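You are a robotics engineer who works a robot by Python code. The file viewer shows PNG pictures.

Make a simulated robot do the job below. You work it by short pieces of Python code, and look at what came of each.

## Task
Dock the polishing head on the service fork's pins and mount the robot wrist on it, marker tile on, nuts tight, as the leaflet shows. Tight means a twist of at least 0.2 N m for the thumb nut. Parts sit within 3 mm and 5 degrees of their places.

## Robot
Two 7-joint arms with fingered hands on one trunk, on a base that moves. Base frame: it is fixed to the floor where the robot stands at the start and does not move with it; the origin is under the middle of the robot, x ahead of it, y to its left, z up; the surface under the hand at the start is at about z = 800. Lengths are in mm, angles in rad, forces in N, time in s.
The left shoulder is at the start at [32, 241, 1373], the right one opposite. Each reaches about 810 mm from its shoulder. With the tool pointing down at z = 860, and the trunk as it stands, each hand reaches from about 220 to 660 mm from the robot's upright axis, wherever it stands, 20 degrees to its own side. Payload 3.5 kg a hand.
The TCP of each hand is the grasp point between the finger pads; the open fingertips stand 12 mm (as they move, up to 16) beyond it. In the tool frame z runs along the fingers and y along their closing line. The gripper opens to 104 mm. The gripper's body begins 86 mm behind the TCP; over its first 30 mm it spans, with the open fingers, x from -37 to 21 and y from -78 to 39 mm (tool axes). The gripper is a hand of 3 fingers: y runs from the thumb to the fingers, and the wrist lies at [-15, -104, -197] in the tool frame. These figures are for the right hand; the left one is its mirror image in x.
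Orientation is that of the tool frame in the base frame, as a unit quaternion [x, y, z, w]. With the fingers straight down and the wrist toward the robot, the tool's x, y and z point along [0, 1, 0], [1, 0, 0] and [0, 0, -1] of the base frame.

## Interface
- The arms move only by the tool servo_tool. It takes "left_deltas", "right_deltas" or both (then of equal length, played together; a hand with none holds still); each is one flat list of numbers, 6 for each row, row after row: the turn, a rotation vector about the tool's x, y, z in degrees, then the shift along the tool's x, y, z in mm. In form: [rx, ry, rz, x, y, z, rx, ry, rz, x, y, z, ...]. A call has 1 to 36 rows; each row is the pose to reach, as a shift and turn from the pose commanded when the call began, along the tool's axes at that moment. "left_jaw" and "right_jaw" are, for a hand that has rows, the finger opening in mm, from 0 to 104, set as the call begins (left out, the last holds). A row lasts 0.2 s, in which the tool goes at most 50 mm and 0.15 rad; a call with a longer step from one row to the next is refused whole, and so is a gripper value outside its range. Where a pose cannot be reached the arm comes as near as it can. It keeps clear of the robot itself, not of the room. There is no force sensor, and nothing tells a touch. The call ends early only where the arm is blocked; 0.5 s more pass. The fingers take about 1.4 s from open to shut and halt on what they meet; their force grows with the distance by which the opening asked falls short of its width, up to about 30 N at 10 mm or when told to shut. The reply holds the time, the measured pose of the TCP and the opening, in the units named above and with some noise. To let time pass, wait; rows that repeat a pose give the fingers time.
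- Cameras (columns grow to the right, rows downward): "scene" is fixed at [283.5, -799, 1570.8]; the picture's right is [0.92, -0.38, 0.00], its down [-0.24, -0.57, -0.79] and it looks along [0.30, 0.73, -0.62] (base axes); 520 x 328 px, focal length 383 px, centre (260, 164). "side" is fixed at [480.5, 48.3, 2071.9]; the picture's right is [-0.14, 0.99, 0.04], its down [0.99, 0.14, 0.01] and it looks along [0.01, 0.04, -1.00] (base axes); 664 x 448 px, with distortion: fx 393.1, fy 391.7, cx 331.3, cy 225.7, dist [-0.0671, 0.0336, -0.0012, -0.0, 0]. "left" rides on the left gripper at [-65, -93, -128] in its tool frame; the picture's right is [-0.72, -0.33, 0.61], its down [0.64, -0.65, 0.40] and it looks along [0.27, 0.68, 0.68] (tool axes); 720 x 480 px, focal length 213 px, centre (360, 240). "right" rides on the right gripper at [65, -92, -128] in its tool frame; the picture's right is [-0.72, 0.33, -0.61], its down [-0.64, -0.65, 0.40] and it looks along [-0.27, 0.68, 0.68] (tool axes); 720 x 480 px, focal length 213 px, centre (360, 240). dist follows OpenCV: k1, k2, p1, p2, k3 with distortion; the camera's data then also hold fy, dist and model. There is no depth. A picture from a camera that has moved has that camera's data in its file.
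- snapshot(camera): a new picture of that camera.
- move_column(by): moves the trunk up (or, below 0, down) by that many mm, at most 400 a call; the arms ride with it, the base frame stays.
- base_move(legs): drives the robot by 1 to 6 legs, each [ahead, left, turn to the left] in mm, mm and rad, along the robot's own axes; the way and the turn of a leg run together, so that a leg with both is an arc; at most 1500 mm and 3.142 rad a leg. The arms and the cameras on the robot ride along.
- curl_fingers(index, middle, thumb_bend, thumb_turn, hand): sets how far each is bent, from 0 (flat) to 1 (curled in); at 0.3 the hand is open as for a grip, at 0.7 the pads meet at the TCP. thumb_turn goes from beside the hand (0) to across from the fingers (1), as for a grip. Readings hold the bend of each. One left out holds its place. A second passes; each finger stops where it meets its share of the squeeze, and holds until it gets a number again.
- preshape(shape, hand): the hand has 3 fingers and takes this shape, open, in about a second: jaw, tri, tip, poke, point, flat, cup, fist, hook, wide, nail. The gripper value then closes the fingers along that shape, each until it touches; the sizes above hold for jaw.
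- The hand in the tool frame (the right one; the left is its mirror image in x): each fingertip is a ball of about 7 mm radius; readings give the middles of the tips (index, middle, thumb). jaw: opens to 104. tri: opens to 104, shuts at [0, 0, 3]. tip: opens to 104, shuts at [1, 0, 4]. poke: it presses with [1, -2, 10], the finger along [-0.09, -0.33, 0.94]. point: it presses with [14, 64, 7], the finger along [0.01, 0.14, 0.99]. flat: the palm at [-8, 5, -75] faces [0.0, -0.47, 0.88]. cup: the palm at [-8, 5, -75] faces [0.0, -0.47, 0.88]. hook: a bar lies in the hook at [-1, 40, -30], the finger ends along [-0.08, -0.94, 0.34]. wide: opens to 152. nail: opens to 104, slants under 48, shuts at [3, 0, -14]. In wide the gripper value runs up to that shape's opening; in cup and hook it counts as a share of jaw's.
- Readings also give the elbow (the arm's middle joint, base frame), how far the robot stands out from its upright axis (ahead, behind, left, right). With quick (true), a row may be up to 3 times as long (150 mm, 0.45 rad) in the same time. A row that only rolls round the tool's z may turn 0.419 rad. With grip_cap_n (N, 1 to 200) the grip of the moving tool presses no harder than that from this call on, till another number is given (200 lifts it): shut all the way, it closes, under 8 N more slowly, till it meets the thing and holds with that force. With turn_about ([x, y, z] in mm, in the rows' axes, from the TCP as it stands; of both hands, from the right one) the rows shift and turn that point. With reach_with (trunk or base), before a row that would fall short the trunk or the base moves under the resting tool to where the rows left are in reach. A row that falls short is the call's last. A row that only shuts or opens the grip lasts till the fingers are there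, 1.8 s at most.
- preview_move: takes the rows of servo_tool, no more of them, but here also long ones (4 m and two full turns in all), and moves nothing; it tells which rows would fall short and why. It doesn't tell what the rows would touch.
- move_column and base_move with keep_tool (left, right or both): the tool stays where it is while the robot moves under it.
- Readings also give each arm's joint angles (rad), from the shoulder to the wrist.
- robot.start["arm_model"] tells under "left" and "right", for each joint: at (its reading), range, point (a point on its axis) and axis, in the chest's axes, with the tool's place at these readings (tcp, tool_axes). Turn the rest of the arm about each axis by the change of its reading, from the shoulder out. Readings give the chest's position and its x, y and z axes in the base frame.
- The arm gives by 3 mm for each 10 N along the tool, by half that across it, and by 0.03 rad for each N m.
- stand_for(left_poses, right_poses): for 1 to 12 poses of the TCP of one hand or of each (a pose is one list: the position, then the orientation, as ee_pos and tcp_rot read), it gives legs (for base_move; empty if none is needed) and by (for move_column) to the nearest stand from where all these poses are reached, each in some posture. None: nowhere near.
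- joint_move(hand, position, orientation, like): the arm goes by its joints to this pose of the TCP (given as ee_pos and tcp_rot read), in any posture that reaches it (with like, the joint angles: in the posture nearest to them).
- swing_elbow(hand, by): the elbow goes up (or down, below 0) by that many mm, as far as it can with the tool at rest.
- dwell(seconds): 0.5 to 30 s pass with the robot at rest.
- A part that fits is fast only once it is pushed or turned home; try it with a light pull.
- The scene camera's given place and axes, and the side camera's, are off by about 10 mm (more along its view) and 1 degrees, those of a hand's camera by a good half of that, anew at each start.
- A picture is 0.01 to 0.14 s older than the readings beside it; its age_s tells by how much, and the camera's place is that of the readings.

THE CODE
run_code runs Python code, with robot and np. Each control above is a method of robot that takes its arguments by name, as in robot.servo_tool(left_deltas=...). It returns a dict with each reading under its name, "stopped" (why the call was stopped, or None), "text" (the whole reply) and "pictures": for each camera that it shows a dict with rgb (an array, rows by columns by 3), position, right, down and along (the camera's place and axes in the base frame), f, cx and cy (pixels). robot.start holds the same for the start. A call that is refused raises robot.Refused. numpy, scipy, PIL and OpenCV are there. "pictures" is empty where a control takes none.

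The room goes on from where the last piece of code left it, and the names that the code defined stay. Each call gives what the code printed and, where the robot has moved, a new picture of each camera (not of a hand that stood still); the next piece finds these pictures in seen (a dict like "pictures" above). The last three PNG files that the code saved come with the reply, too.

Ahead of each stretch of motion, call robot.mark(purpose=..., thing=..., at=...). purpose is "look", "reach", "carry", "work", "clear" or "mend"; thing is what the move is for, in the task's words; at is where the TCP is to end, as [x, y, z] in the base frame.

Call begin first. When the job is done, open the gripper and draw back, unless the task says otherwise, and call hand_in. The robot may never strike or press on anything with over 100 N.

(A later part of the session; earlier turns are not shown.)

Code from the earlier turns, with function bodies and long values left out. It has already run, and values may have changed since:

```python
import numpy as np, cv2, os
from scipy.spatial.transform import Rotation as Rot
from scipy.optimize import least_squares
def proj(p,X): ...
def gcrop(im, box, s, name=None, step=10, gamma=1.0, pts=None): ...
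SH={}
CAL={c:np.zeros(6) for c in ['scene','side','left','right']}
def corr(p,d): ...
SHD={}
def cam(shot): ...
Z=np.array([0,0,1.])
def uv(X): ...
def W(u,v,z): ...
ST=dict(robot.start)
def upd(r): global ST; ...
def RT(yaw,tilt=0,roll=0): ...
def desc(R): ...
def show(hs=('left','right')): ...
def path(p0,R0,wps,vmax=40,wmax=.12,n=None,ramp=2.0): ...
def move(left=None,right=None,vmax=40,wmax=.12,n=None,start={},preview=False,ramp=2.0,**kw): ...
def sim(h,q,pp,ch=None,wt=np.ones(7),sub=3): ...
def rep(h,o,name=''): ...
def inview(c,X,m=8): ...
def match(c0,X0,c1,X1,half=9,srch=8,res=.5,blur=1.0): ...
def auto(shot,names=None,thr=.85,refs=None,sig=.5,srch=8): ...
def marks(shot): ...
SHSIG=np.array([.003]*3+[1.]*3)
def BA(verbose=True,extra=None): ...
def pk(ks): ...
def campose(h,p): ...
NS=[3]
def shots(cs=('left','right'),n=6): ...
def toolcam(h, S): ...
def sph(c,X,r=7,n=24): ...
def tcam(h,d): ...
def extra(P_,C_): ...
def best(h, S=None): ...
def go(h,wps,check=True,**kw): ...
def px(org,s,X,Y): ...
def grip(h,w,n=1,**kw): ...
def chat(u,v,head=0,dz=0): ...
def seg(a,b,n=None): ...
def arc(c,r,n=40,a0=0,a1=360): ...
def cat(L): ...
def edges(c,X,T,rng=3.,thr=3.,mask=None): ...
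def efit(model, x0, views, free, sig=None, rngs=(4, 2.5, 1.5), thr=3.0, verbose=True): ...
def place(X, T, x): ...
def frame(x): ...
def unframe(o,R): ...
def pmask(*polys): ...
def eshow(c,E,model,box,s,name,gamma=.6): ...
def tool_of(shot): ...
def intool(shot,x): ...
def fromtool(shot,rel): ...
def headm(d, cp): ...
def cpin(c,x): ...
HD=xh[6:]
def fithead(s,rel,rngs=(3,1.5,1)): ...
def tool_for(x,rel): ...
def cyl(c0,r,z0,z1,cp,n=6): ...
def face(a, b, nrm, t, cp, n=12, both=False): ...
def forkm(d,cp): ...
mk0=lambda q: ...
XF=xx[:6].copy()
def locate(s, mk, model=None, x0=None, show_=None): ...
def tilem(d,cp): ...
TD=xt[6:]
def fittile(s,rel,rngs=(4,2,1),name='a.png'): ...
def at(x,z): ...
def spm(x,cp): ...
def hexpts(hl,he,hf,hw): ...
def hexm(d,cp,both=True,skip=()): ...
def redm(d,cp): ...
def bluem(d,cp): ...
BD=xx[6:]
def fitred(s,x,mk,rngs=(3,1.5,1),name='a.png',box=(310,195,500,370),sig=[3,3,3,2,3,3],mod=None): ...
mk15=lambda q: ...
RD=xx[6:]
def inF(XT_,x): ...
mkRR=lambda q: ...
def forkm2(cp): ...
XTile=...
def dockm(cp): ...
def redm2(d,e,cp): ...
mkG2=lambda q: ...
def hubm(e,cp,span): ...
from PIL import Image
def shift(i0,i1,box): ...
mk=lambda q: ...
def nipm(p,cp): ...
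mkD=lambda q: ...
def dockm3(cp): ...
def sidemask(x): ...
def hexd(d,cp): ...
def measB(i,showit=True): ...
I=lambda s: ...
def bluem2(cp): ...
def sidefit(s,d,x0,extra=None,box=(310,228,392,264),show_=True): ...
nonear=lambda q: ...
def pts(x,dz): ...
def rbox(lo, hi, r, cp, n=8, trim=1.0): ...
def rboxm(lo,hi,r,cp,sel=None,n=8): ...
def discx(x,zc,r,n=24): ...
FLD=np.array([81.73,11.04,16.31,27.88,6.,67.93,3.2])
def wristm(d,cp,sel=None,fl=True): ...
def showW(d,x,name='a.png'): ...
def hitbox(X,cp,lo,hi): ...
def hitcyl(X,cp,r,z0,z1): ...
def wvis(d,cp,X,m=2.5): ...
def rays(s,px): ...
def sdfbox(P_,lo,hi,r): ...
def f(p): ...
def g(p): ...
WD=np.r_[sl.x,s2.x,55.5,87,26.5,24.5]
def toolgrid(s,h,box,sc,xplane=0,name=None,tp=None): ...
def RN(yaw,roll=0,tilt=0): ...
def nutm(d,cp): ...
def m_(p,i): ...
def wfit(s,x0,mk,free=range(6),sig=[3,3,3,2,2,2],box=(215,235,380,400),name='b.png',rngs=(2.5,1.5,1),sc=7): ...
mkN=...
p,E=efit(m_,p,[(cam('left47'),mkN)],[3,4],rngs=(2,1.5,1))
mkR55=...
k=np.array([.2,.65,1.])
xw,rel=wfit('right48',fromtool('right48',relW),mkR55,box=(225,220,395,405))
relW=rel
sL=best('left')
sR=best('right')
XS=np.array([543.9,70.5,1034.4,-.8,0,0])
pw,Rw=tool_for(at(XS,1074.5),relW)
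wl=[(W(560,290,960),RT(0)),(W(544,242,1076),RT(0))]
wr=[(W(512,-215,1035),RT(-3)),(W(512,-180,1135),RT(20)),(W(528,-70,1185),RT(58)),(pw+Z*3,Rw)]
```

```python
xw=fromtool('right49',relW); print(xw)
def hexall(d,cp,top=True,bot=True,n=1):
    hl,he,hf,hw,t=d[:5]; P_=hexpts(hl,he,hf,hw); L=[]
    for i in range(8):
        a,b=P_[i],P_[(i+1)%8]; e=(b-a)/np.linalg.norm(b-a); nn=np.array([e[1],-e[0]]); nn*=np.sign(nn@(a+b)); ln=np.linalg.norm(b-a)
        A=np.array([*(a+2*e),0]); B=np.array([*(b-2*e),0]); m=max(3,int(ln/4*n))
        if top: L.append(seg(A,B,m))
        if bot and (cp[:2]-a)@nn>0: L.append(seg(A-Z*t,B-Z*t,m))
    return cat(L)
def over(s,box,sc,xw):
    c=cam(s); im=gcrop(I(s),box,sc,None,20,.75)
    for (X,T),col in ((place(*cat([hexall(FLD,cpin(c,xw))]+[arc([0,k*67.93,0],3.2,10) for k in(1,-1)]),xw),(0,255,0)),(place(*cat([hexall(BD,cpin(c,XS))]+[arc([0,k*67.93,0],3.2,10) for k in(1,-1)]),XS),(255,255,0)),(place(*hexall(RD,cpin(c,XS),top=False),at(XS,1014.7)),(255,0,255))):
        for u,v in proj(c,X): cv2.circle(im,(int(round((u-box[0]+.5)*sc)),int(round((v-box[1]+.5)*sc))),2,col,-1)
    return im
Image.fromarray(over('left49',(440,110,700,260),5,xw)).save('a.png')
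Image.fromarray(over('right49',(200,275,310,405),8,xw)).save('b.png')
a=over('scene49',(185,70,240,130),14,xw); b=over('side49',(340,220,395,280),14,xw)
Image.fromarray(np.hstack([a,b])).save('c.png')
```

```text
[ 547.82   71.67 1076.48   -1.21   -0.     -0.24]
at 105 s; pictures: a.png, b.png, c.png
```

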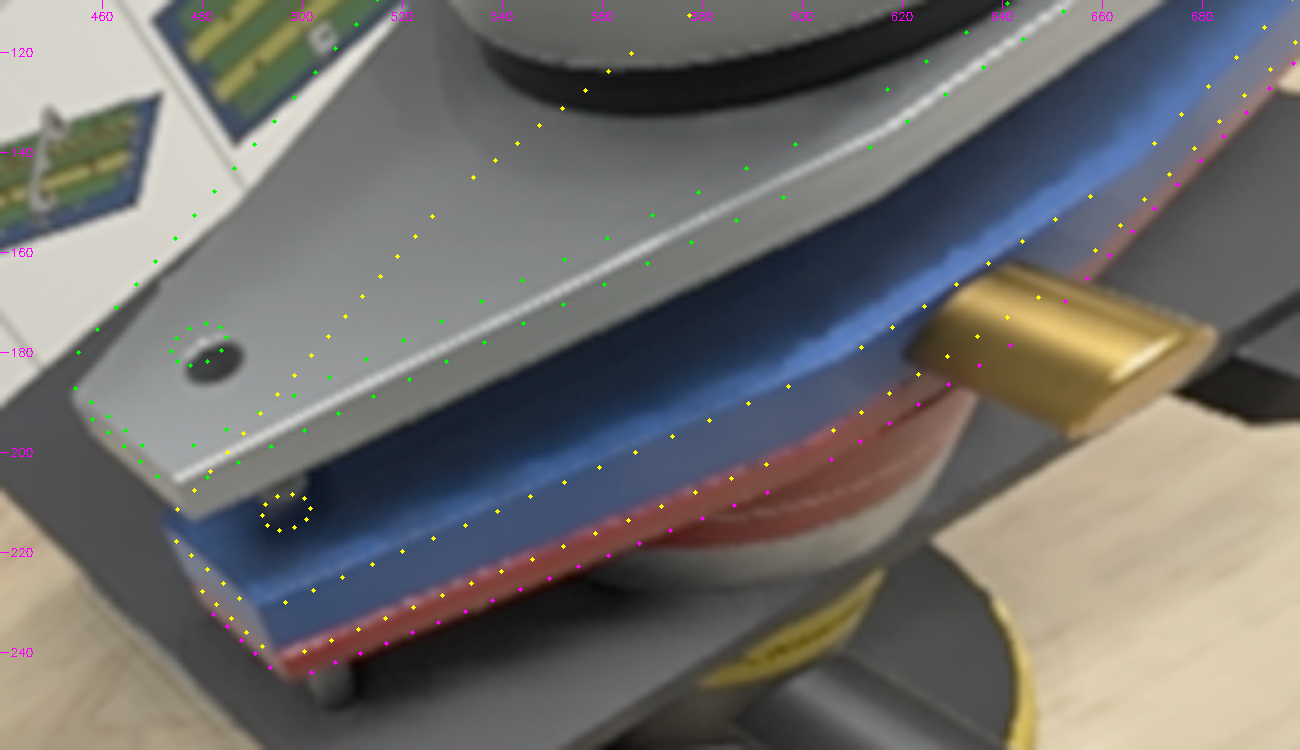

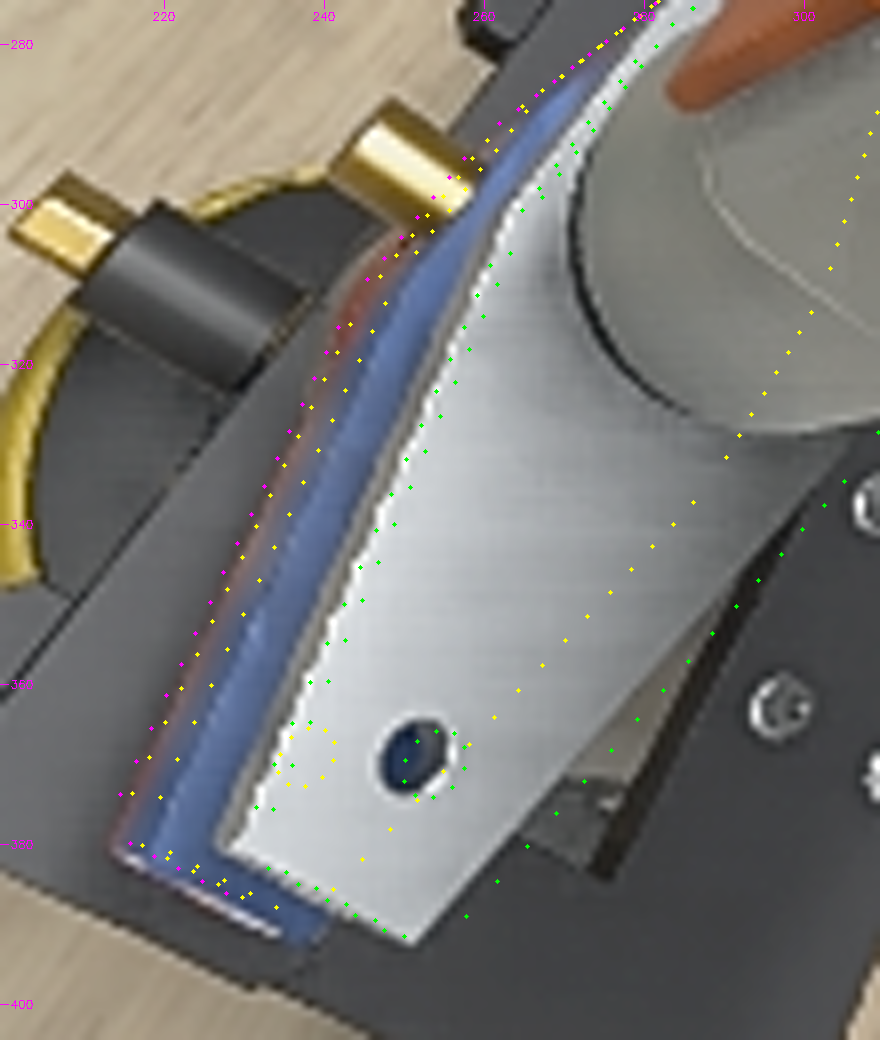

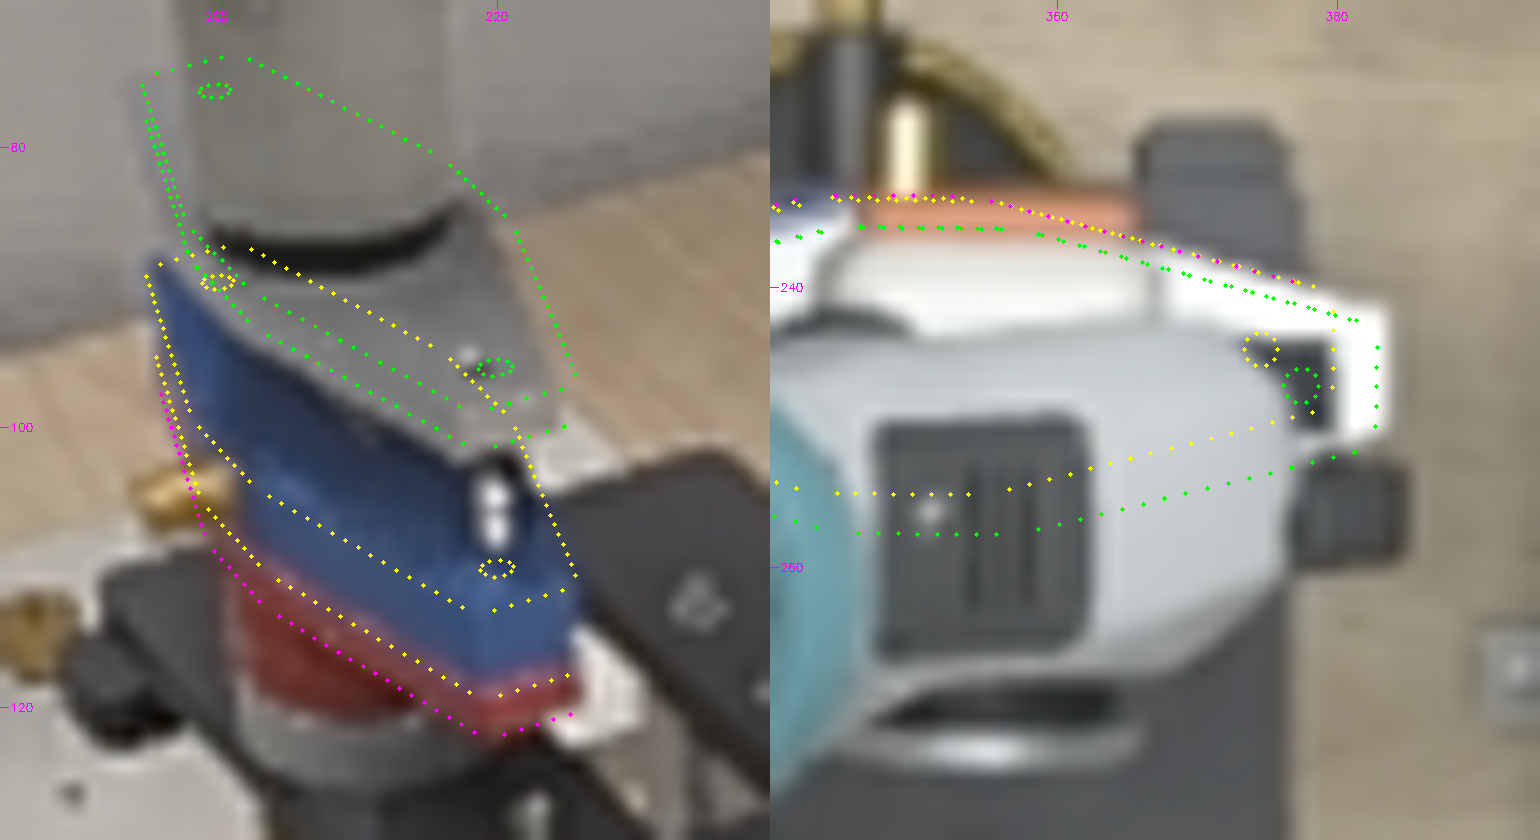

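```python
def inpoly(poly):
    m=np.zeros((480,720),np.uint8); cv2.fillPoly(m,[np.int32(poly)],1)
    return lambda q: m[np.clip(q[:,1].round().astype(int),0,479),np.clip(q[:,0].round().astype(int),0,719)]>0
def hitprism(X,cp,d,x_from,x_obj,m=-1.0):
    # is X (frame x_from) hidden by plate d at pose x_obj
    o1,A1=frame(x_from); o2,A2=frame(x_obj); Xw=(o1+X@A1.T-o2)@A2; c=(o1+A1@cp-o2)@A2; out=np.zeros(len(X),bool); P_=hexpts(*d[:4]).astype(np.float32)
    for z in(0,-d[4]/2,-d[4]):
        t=(z-Xw[:,2])/(c[2]-Xw[:,2]); Q=Xw+(c-Xw)*t[:,None]
        out|=np.array([tt>.004 and cv2.pointPolygonTest(P_,(float(q[0]),float(q[1])),True)>m for q,tt in zip(Q,t)])
    return out
def stackm(cp,xw):
    # blue + red edges in blue's frame, hidden points removed
    Xb,Tb=hexall(BD,cp); Xr,Tr=hexall(RD,cp,top=False); Xr=Xr-[0,0,19.7]
    X=np.vstack([Xb,Xr]); T=np.vstack([Tb,Tr]); hid=hitprism(X,cp,FLD,XS,xw,-1.5)
    o1,A1=frame(XS); o2,A2=frame(xw); Xw=(o1+X@A1.T-o2)@A2; c=(o1+A1@cp-o2)@A2
    hid|=~wvis(WD,c,Xw,m=-1); hid|=(np.abs(X[:,1])<14)&(X[:,0]<0)
    return X[~hid],T[~hid]
def flm(cp,t=None):
    d=FLD.copy(); 
    if t: d[4]=t
    a=np.degrees(np.arctan2(cp[1],cp[0]))
    return cat([hexm(d,cp)]+[arc([0,k*d[5],0],d[6],14) for k in(1,-1)]+[arc([0,0,0],WD[13],14,a-50,a+50)])
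def dock4(cp):
    hl,hw=HD[0],HD[1]
    return cat([face([-hw,-80,12],[-hw,-32,12],(-1,0),12,cp,8),face([-hw,32,12],[-hw,80,12],(-1,0),12,cp,8),arc([0,0,12+HD[8]],HD[7],30,120,240),forkm2(cp),inF(tilem(TD,None),XTile)])
def visible_dock(s,xw):
    c=cam(s); cp=cpin(c,XF); X,T=dock4(cp); hid=hitprism(X,cp,FLD,XF,xw,-2)|hitprism(X,cp,BD,XF,XS,-2)|hitprism(X,cp,RD,XF,at(XS,1014.7),-2)
    o1,A1=frame(XF); o2,A2=frame(xw); hid|=~wvis(WD,(c['position']-o2)@A2,(o1+X@A1.T-o2)@A2,m=-2)
    return place(X[~hid],T[~hid],XF)
def locate2(s,xw,mk,wd=.5,rngs=(3.5,2,1.2)):
    c,p=SH[s]; Xs,Ts=place(*stackm(cpin(cam(s),XS),xw),XS); Xd,Td=visible_dock(s,xw); X=np.vstack([Xs,Xd]); T=np.vstack([Ts,Td]); w=np.r_[np.ones(len(Xs)),np.full(len(Xd),wd)]
    d=SHD.get(s,np.zeros(6)).copy()
    for rng in rngs:
        cc=corr(p,CAL[c]+d); e,n,ok=edges(cc,X,T,rng,3.,mk)
        f=lambda d:np.concatenate([(((proj(corr(p,CAL[c]+d),X)-e)*n).sum(1)*w)[ok]/.5,np.repeat(d/SHSIG,4)/2])
        sl=least_squares(f,d,loss='soft_l1',x_scale=SHSIG); d=sl.x
    SHD[s]=d; print('locate',s,np.degrees(d[:3]),d[3:],'n',ok.sum(),'med',np.median(np.abs(sl.fun))*.5); return (e,n,ok),(X,T)
xw0=xw+[-3.3,0,0,0,0,1.9]
E1,M1=locate2('left49',xw0,mkN); E2,M2=locate2('right49',xw0,mkR55)
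eshow(cam('left49'),E1,M1,(425,90,720,310),5,'a.png'); eshow(cam('right49'),E2,M2,(170,250,345,480),5,'b.png')
```

```text
locate left49 [ 0.11 -0.   -0.17] [0.17 1.15 0.94] n 160 med 0.23871984912235528
locate right49 [0.   0.03 0.15] [-0.63 -2.3   1.09] n 260 med 0.16103579354453237
at 105 s; pictures: a.png, b.png
```

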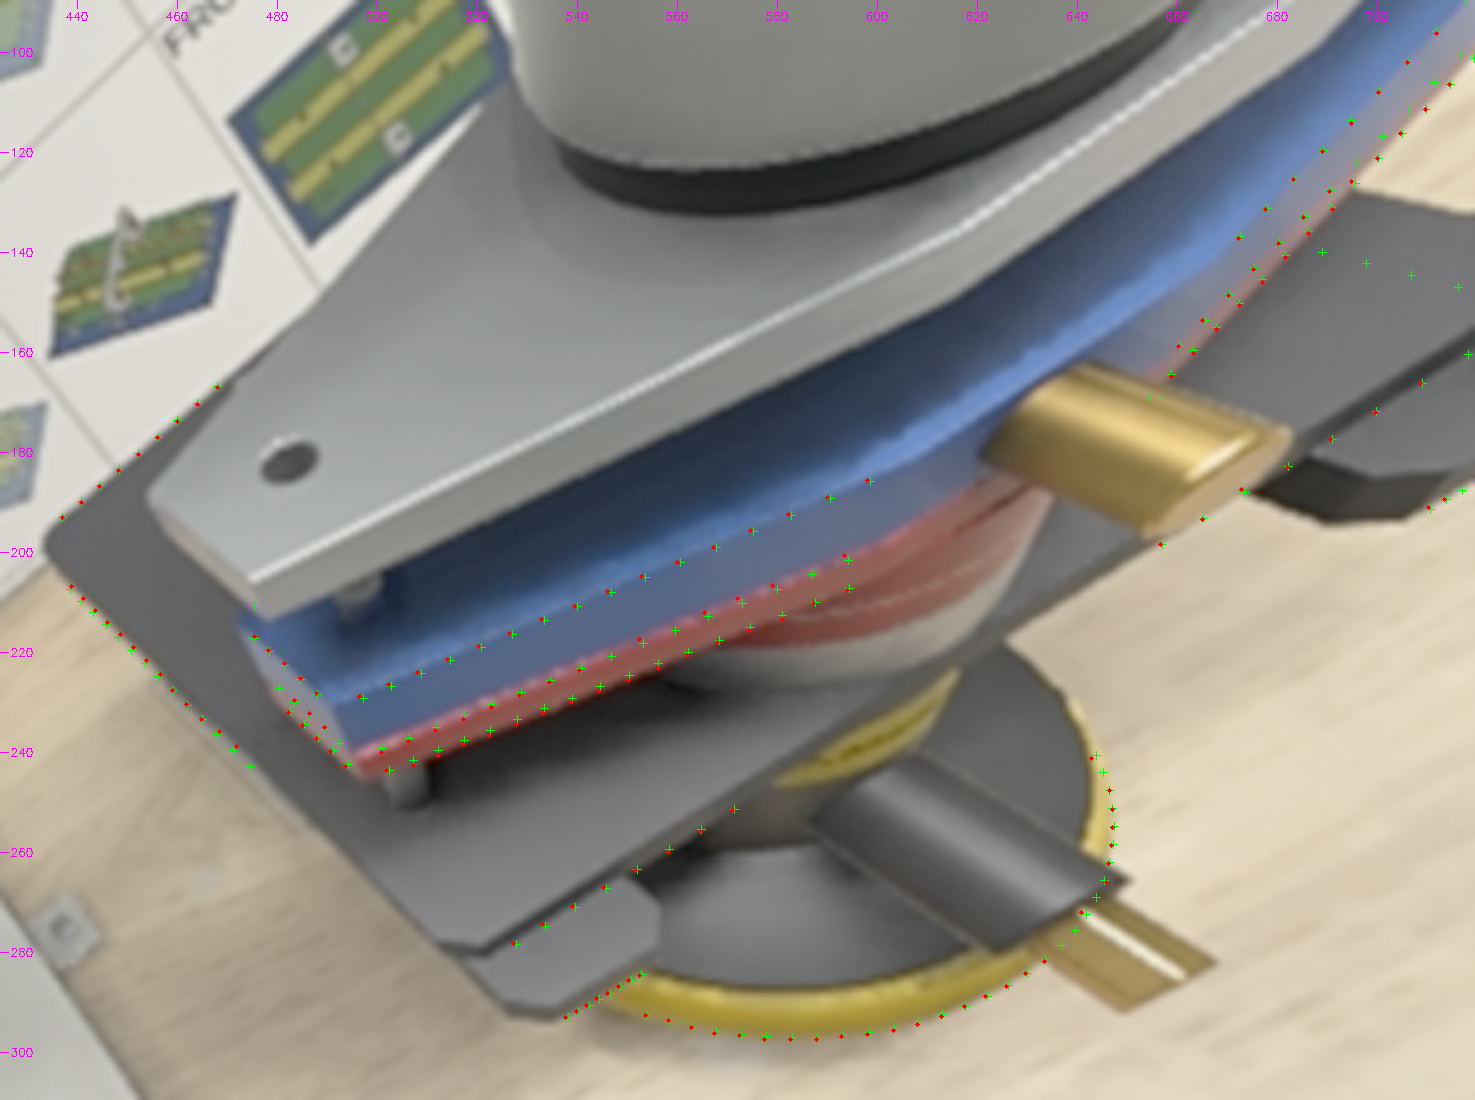

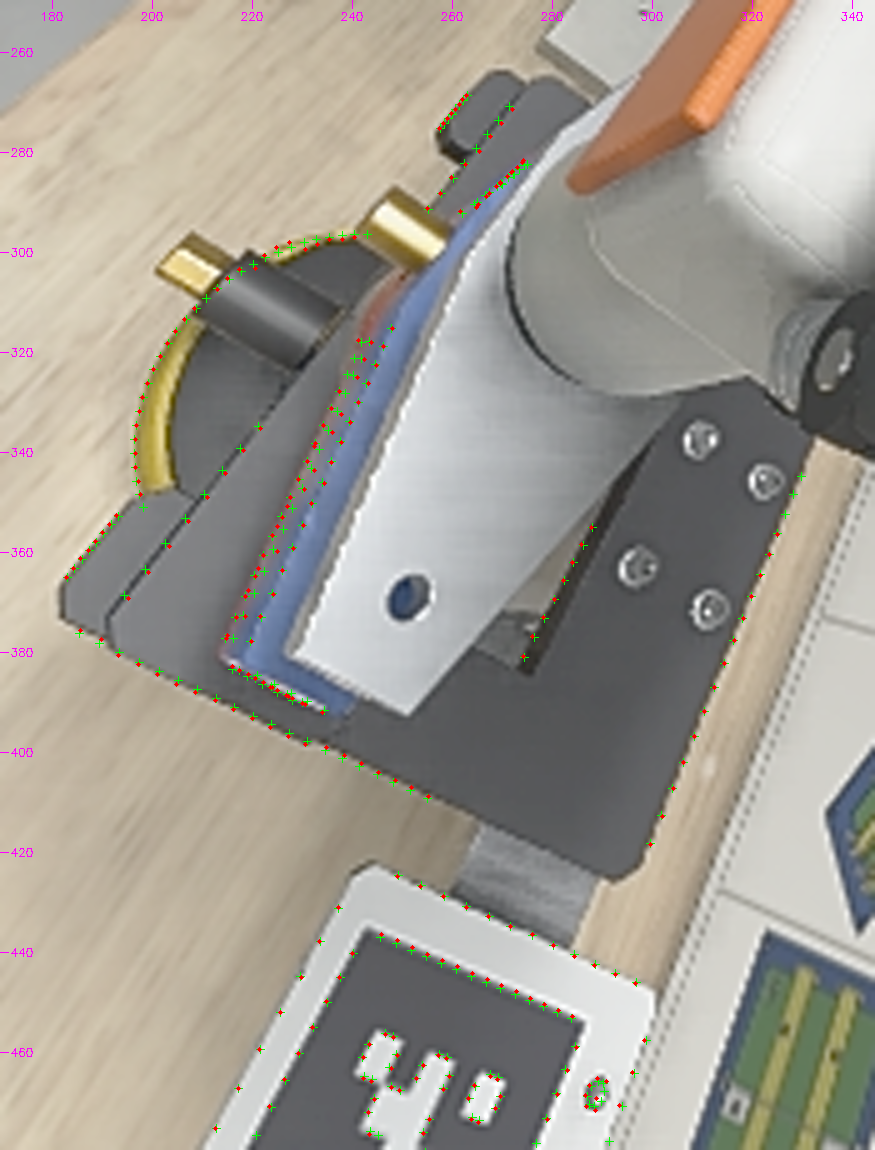

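```python
def wjoint(i,x0,freeT=False,rngs=(3.5,2,1.2),showit=True,use=('left','right','scene','side')):
    vs=[c+str(i) for c in use]; mk={'left':mkN,'right':mkR55,'scene':lambda q:q[:,0]>205,'side':lambda q:(q[:,0]>369)&((q[:,1]<242.5)|(q[:,0]>381.5))&(q[:,1]<250)}
    cps=[cpin(cam(s),x0) for s in vs]; vis=[wvis(WD,cp,flm(cp)[0],m=0) for cp in cps]
    def mod(p,k):
        X,T=flm(cps[k],p[6]); return place(X[vis[k]],T[vis[k]],p[:6])
    p,E=efit(mod,np.r_[x0,FLD[4]],[(cam(s),mk[c]) for s,c in zip(vs,use)],range(7 if freeT else 6),sig=[4,4,4,2,2,2,2][:7 if freeT else 6],rngs=rngs)
    if showit:
        bx={'left':((440,90,720,230),5),'right':((210,275,320,400),6),'scene':((185,70,240,125),12),'side':((360,225,395,280),12)}
        ims={c:eshow(cam(s),E[k],mod(p,k),*bx[c],None,gamma=.8) for k,(s,c) in enumerate(zip(vs,use))}
        if 'left' in ims: Image.fromarray(ims['left']).save('a.png')
        rest=[ims[c] for c in use if c!='left']; Hh=max(m.shape[0] for m in rest); Image.fromarray(np.hstack([np.pad(m,((0,Hh-m.shape[0]),(0,0),(0,0))) for m in rest])).save('b.png')
    return p
xw=fromtool('right49',relW); xw0=xw+[-3.3,0,0,0,0,1.9]; print(xw0)
p=wjoint(49,xw0,True,use=('left','right'),showit=False)
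p=wjoint(49,p[:6],True)
rel=intool('right49',p[:6]); print(rel[0],Rot.from_matrix(rel[1]).as_euler('xyz',degrees=True))
```

```text
[ 542.77   73.87 1076.28   -1.33    0.06    1.74]
fit [ 543.45   73.6  1076.14   -0.81    0.74    2.35    9.95] n [83, 85] med px 0.11 sd [0.07 0.05 0.15 0.09 0.19 0.2  0.1 ]
fit [ 543.37   73.54 1076.58   -1.09   -0.03    1.68    9.98] n [83, 85, 65, 16] med px 0.18 sd [0.06 0.05 0.11 0.08 0.15 0.2  0.1 ]
[  7.81  -0.07 101.93] [ 179.65   -2.42 -179.64]
at 105 s; pictures: a.png, b.png
```

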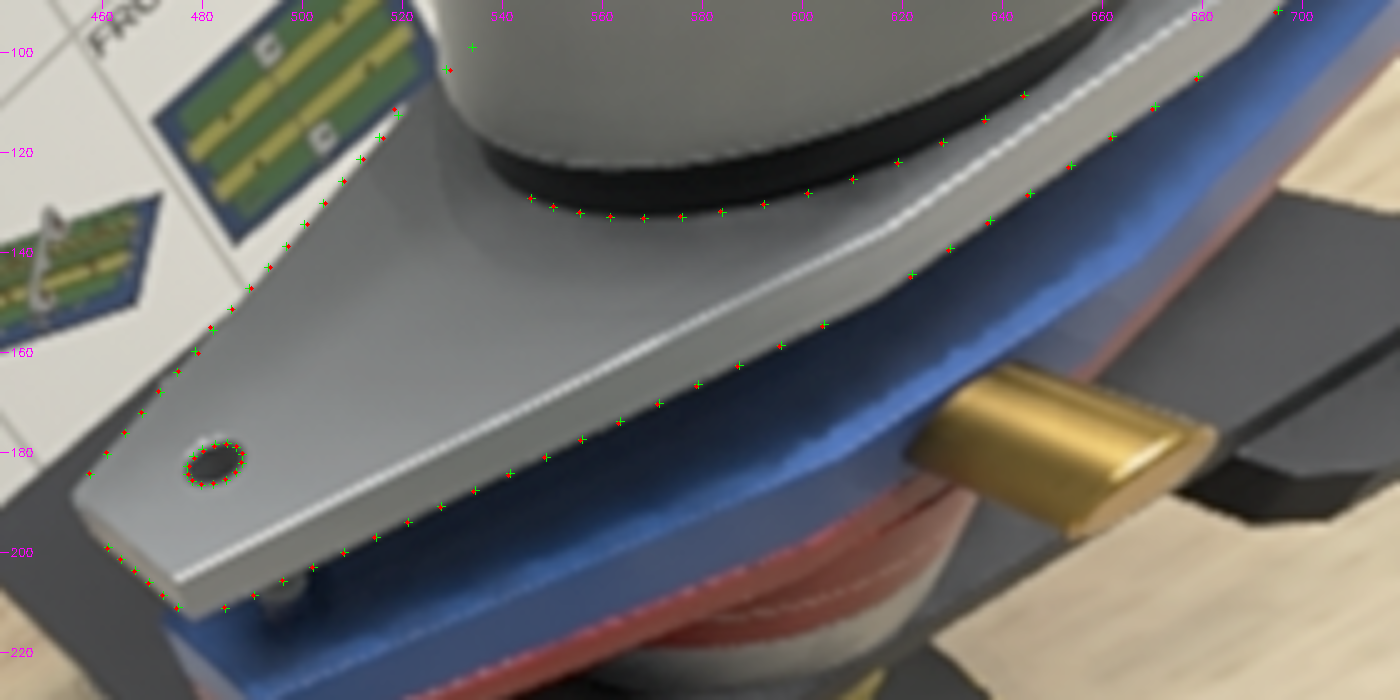

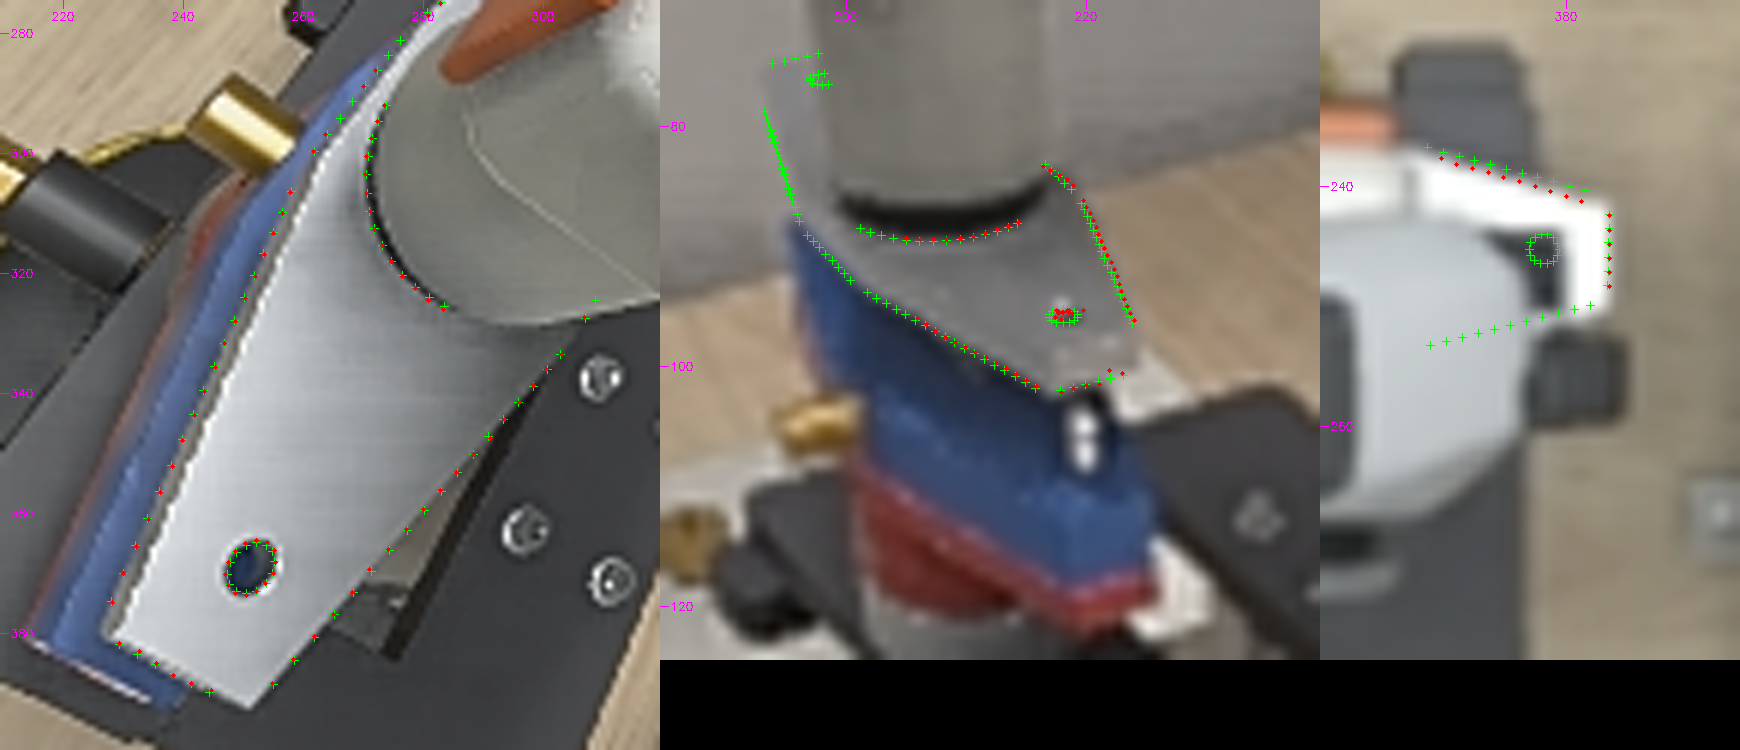

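```python
FLD[4]=10.
xw=np.array([543.4,73.55,1076.4,-1.0,.25,2.0]); relW=intool('right49',xw)
pt,Rt=tool_of('right49')
p1,R1=tool_for(np.array([544.5,70.5,1067.5,-.8,0,-.3]),relW); print(uv(p1),desc(R1))
r=move(right=[(p1,R1)],start={'right':(pt,Rt)},n=3,ramp=1,grip_cap_n=200); show(['right'])
S=shots(('left','right','side','scene'),8)
SHD['left50']=SHD['left49'].copy()
xw0=np.array([544,70.5,1067.5,-.8,0,0])
locate2('left50',xw0,mkN); locate2('right50',xw0,mkR55); xw0=fromtool('right50',relW); print(xw0)
p=wjoint(50,xw0,use=('left','right'),showit=False)
p=wjoint(50,p[:6])
rel=intool('right50',p[:6]); print(rel[0],Rot.from_matrix(rel[1]).as_euler('xyz',degrees=True))
```

```text
[ 546.84   70.43 1169.88] [89.47 -0.06 -3.05]
right uvz [ 546.04   68.47 1169.4 ] yaw,tilt,roll [89.8   0.2  -2.97] w 46.3 elbow [ 345.03 -217.94 1299.  ] q [1.698, -0.251, -1.192, 0.733, 1.723, -1.337, -0.754]
t 106.4 base [45.5, -23.5, -0.001] chest [69.9, -24.8, 1274.4] [0.9968, 0.0013, -0.0795]
shots 50
locate left50 [ 0.11 -0.01 -0.11] [-0.07  1.05  0.58] n 162 med 0.1749055582669113
locate right50 [ 0.15  0.14 -0.04] [-1.71 -2.07  1.56] n 256 med 0.1862610055545853
[ 544.36   70.62 1067.39   -0.38    0.12   -0.31]
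fit [ 545.04   70.33 1067.29    1.74   -0.2    -0.97   10.  ] n [83, 89] med px 0.16 sd [0.07 0.06 0.15 0.09 0.21 0.25]
fit [ 544.97   70.37 1067.48    1.77   -0.26   -1.09   10.  ] n [83, 90, 70, 15] med px 0.17 sd [0.05 0.06 0.11 0.07 0.14 0.23]
[  7.17  -0.31 102.05] [179.62  -1.98 178.12]
at 106 s; pictures: scene, right, side, a.png, b.png
```

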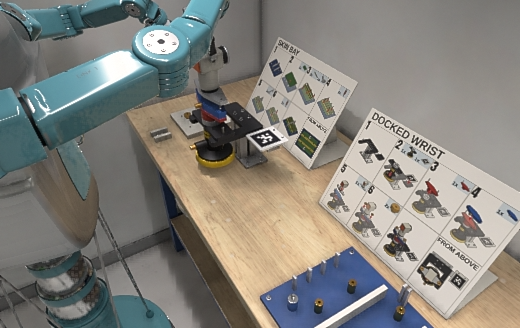

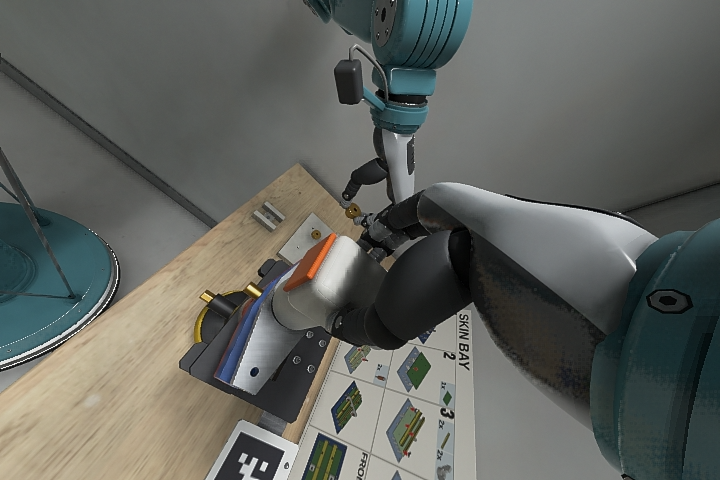

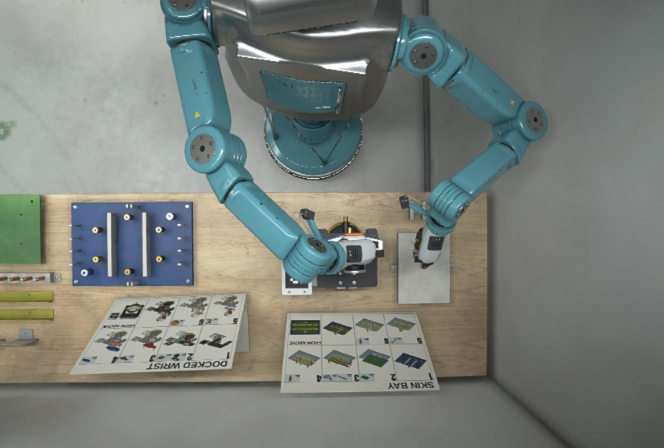

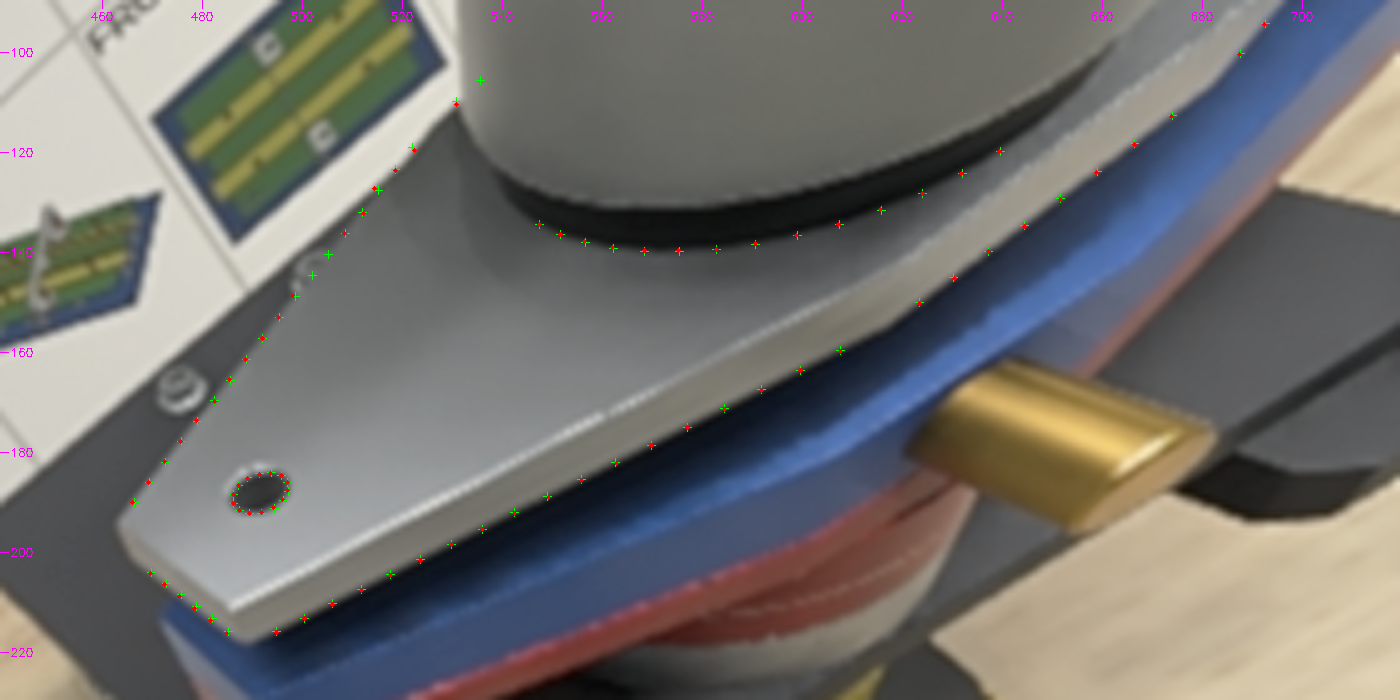

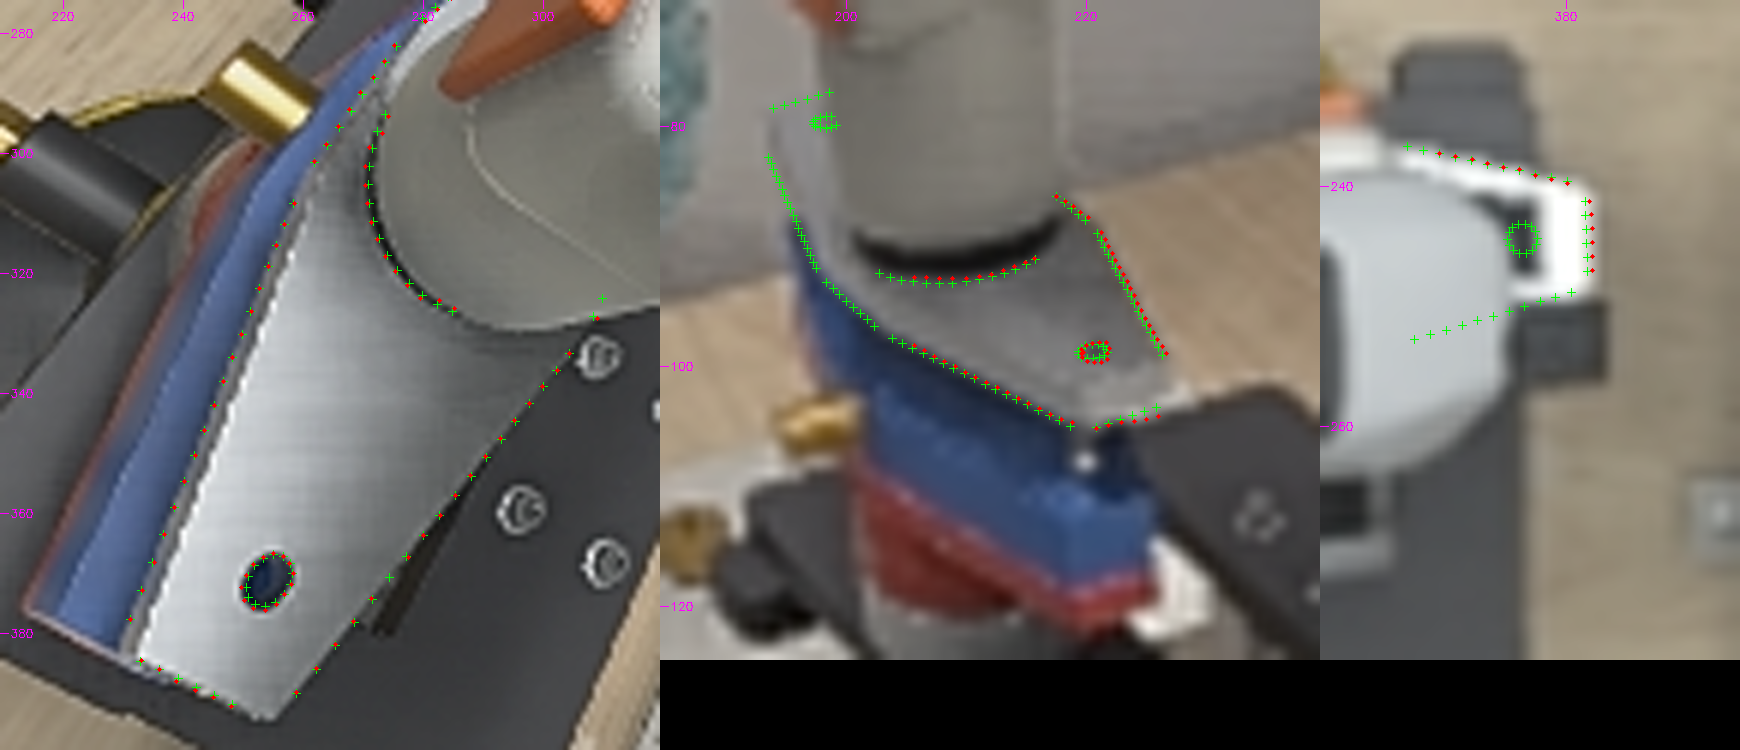

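```python
def wstep(i,xw,tgt,n=2):
    global relW
    relW=intool('right%d'%i,xw); pt,Rt=tool_of('right%d'%i); p1,R1=tool_for(np.array(tgt,float),relW); print(uv(p1),desc(R1))
    r=move(right=[(p1,R1)],start={'right':(pt,Rt)},n=n,ramp=1); show(['right']); print(ST['right_fingertips'])
    j=NS[0]; shots(('left','right','side','scene'),8); SHD['left%d'%j]=SHD['left%d'%i].copy(); x0=np.array(tgt,float)
    locate2('left%d'%j,x0,mkN); locate2('right%d'%j,x0,mkR55); x0=fromtool('right%d'%j,relW); print('if rigid',x0)
    p=wjoint(j,x0,use=('left','right'),showit=False); p=wjoint(j,p[:6])
    rel=intool('right%d'%j,p[:6]); print(rel[0],Rot.from_matrix(rel[1]).as_euler('xyz',degrees=True)); return p[:6]
xw=wstep(50,np.array([545.,70.35,1067.4,1.75,-.23,-1.]),[544.1,70.5,1065.4,-.8,0,0])
```

```text
[ 547.55   69.93 1167.72] [87.34 -0.41 -2.06]
right uvz [ 549.91   67.93 1168.8 ] yaw,tilt,roll [87.28 -0.13 -2.07] w 46.2 elbow [ 348.15 -224.44 1305.6 ] q [1.737, -0.225, -1.299, 0.757, 1.827, -1.276, -0.707]
t 107.2 base [45.6, -23.5, -0.001] chest [70.7, -24.7, 1275.0] [0.9968, 0.0013, -0.0801]
[[6.2, 34.3, 4.3], [-9.3, 34.0, 4.1], [-1.2, -31.5, 2.5]]
shots 51
locate left51 [ 0.09  0.04 -0.07] [0.36 1.47 0.75] n 169 med 0.18717927597931983
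locate right51 [0.42 0.14 0.09] [-0.33  0.82  1.34] n 256 med 0.16980113861912308
if rigid [ 545.8    69.01 1066.99   -0.6     0.3    -0.05]
fit [ 545.52   69.8  1064.51   -1.22    0.65   -1.1    10.  ] n [75, 80] med px 0.30 sd [0.08 0.08 0.18 0.13 0.31 0.31]
fit [ 545.13   69.91 1065.09   -1.47    0.27   -1.15   10.  ] n [76, 82, 71, 9] med px 0.29 sd [0.07 0.09 0.12 0.08 0.17 0.28]
[  7.92   0.51 104.01] [179.62  -0.97 178.99]
at 107 s; pictures: scene, side, a.png, b.png
```

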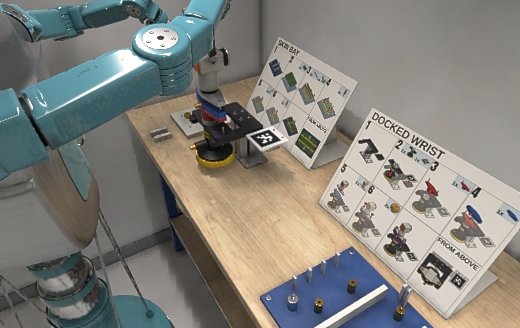

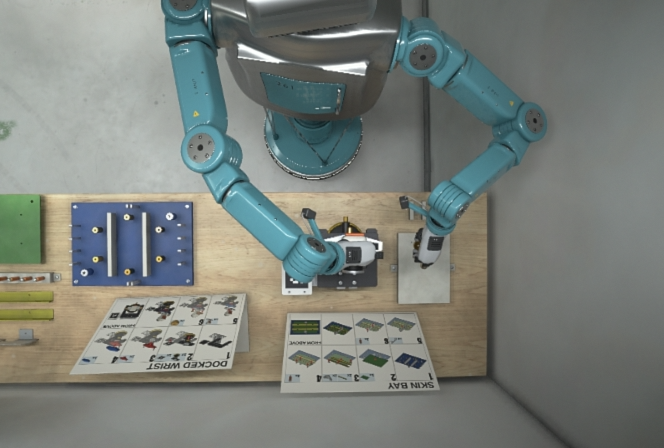

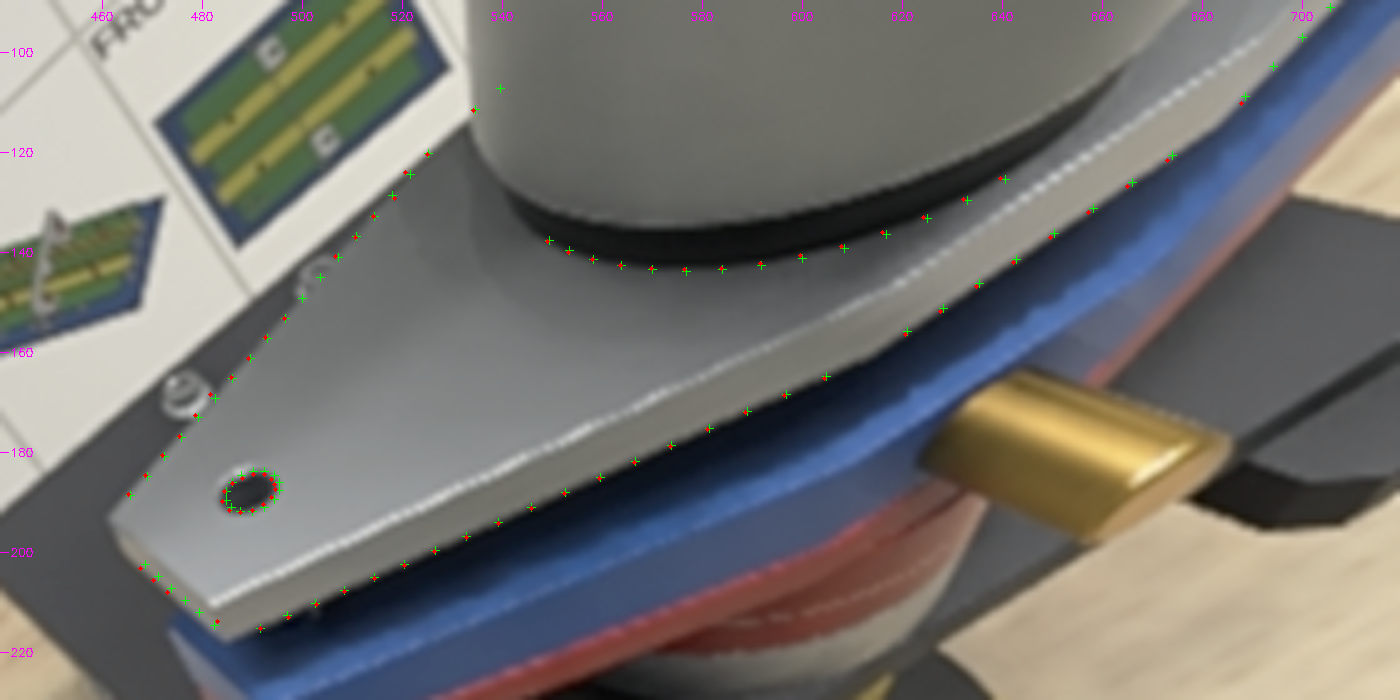

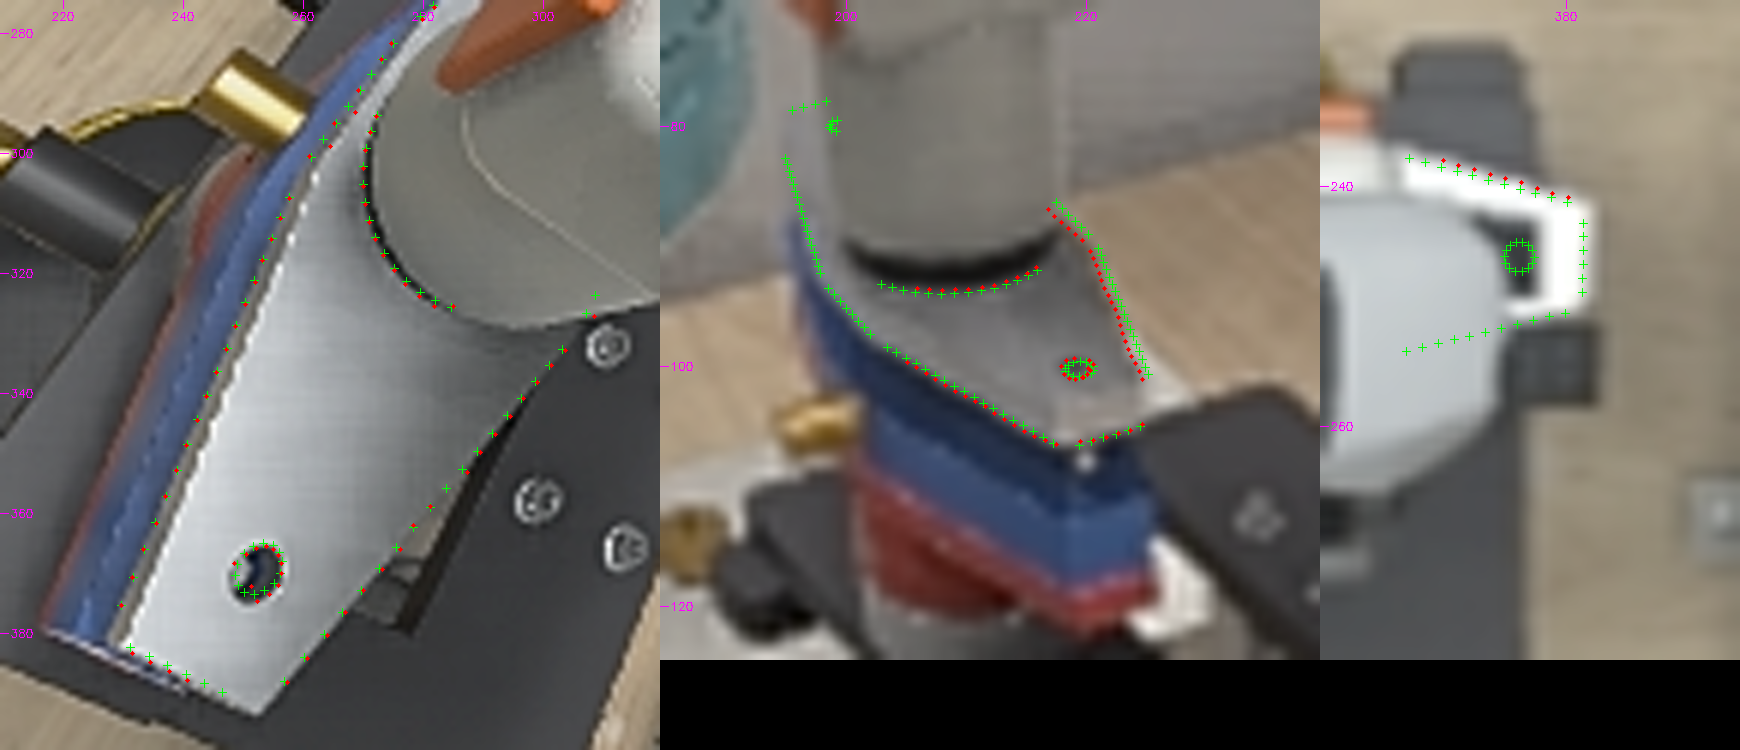

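```python
j=NS[0]; S=shots(('left','right','side','scene'),10); print([S[c]['t'] for c in S])
for c,bx in (('left',(440,170,520,240)),('right',(215,340,275,400))): print(c,shift(I(c+'51'),I(c+str(j)),bx))
x0=np.array([544.5,70.3,1065.3,-1,0,0])
SHD['right%d'%j]=SHD['right50'].copy(); SHD['left%d'%j]=SHD['left51'].copy()
locate2('left%d'%j,x0,mkN); E2,M2=locate2('right%d'%j,x0,mkR55)
eshow(cam('right%d'%j),E2,M2,(170,250,345,480),5,'c.png')
p=wjoint(j,x0,use=('left','right'),showit=False); p=wjoint(j,p[:6]); print(uv(tool_of('right%d'%j)[0]))
```

```text
shots 52
[None, None, None, None]
left (array([ 0.01, -0.01]), 1.0)
right (array([ 0.01, -0.01]), 1.0)
locate left52 [ 0.09  0.04 -0.07] [0.39 1.5  0.77] n 169 med 0.19362261035436215
locate right52 [0.2  0.16 0.14] [-0.08 -0.99  2.29] n 288 med 0.17844404587606222
fit [ 544.81   70.54 1065.86   -1.56    0.05   -0.44   10.  ] n [82, 87] med px 0.17 sd [0.07 0.05 0.15 0.09 0.22 0.24]
fit [ 544.83   70.6  1065.58   -1.36    0.71   -0.08   10.  ] n [82, 86, 70, 15] med px 0.20 sd [0.05 0.05 0.1  0.07 0.14 0.23]
[ 548.91   69.35 1169.39]
at 107 s; pictures: c.png, a.png, b.png
```

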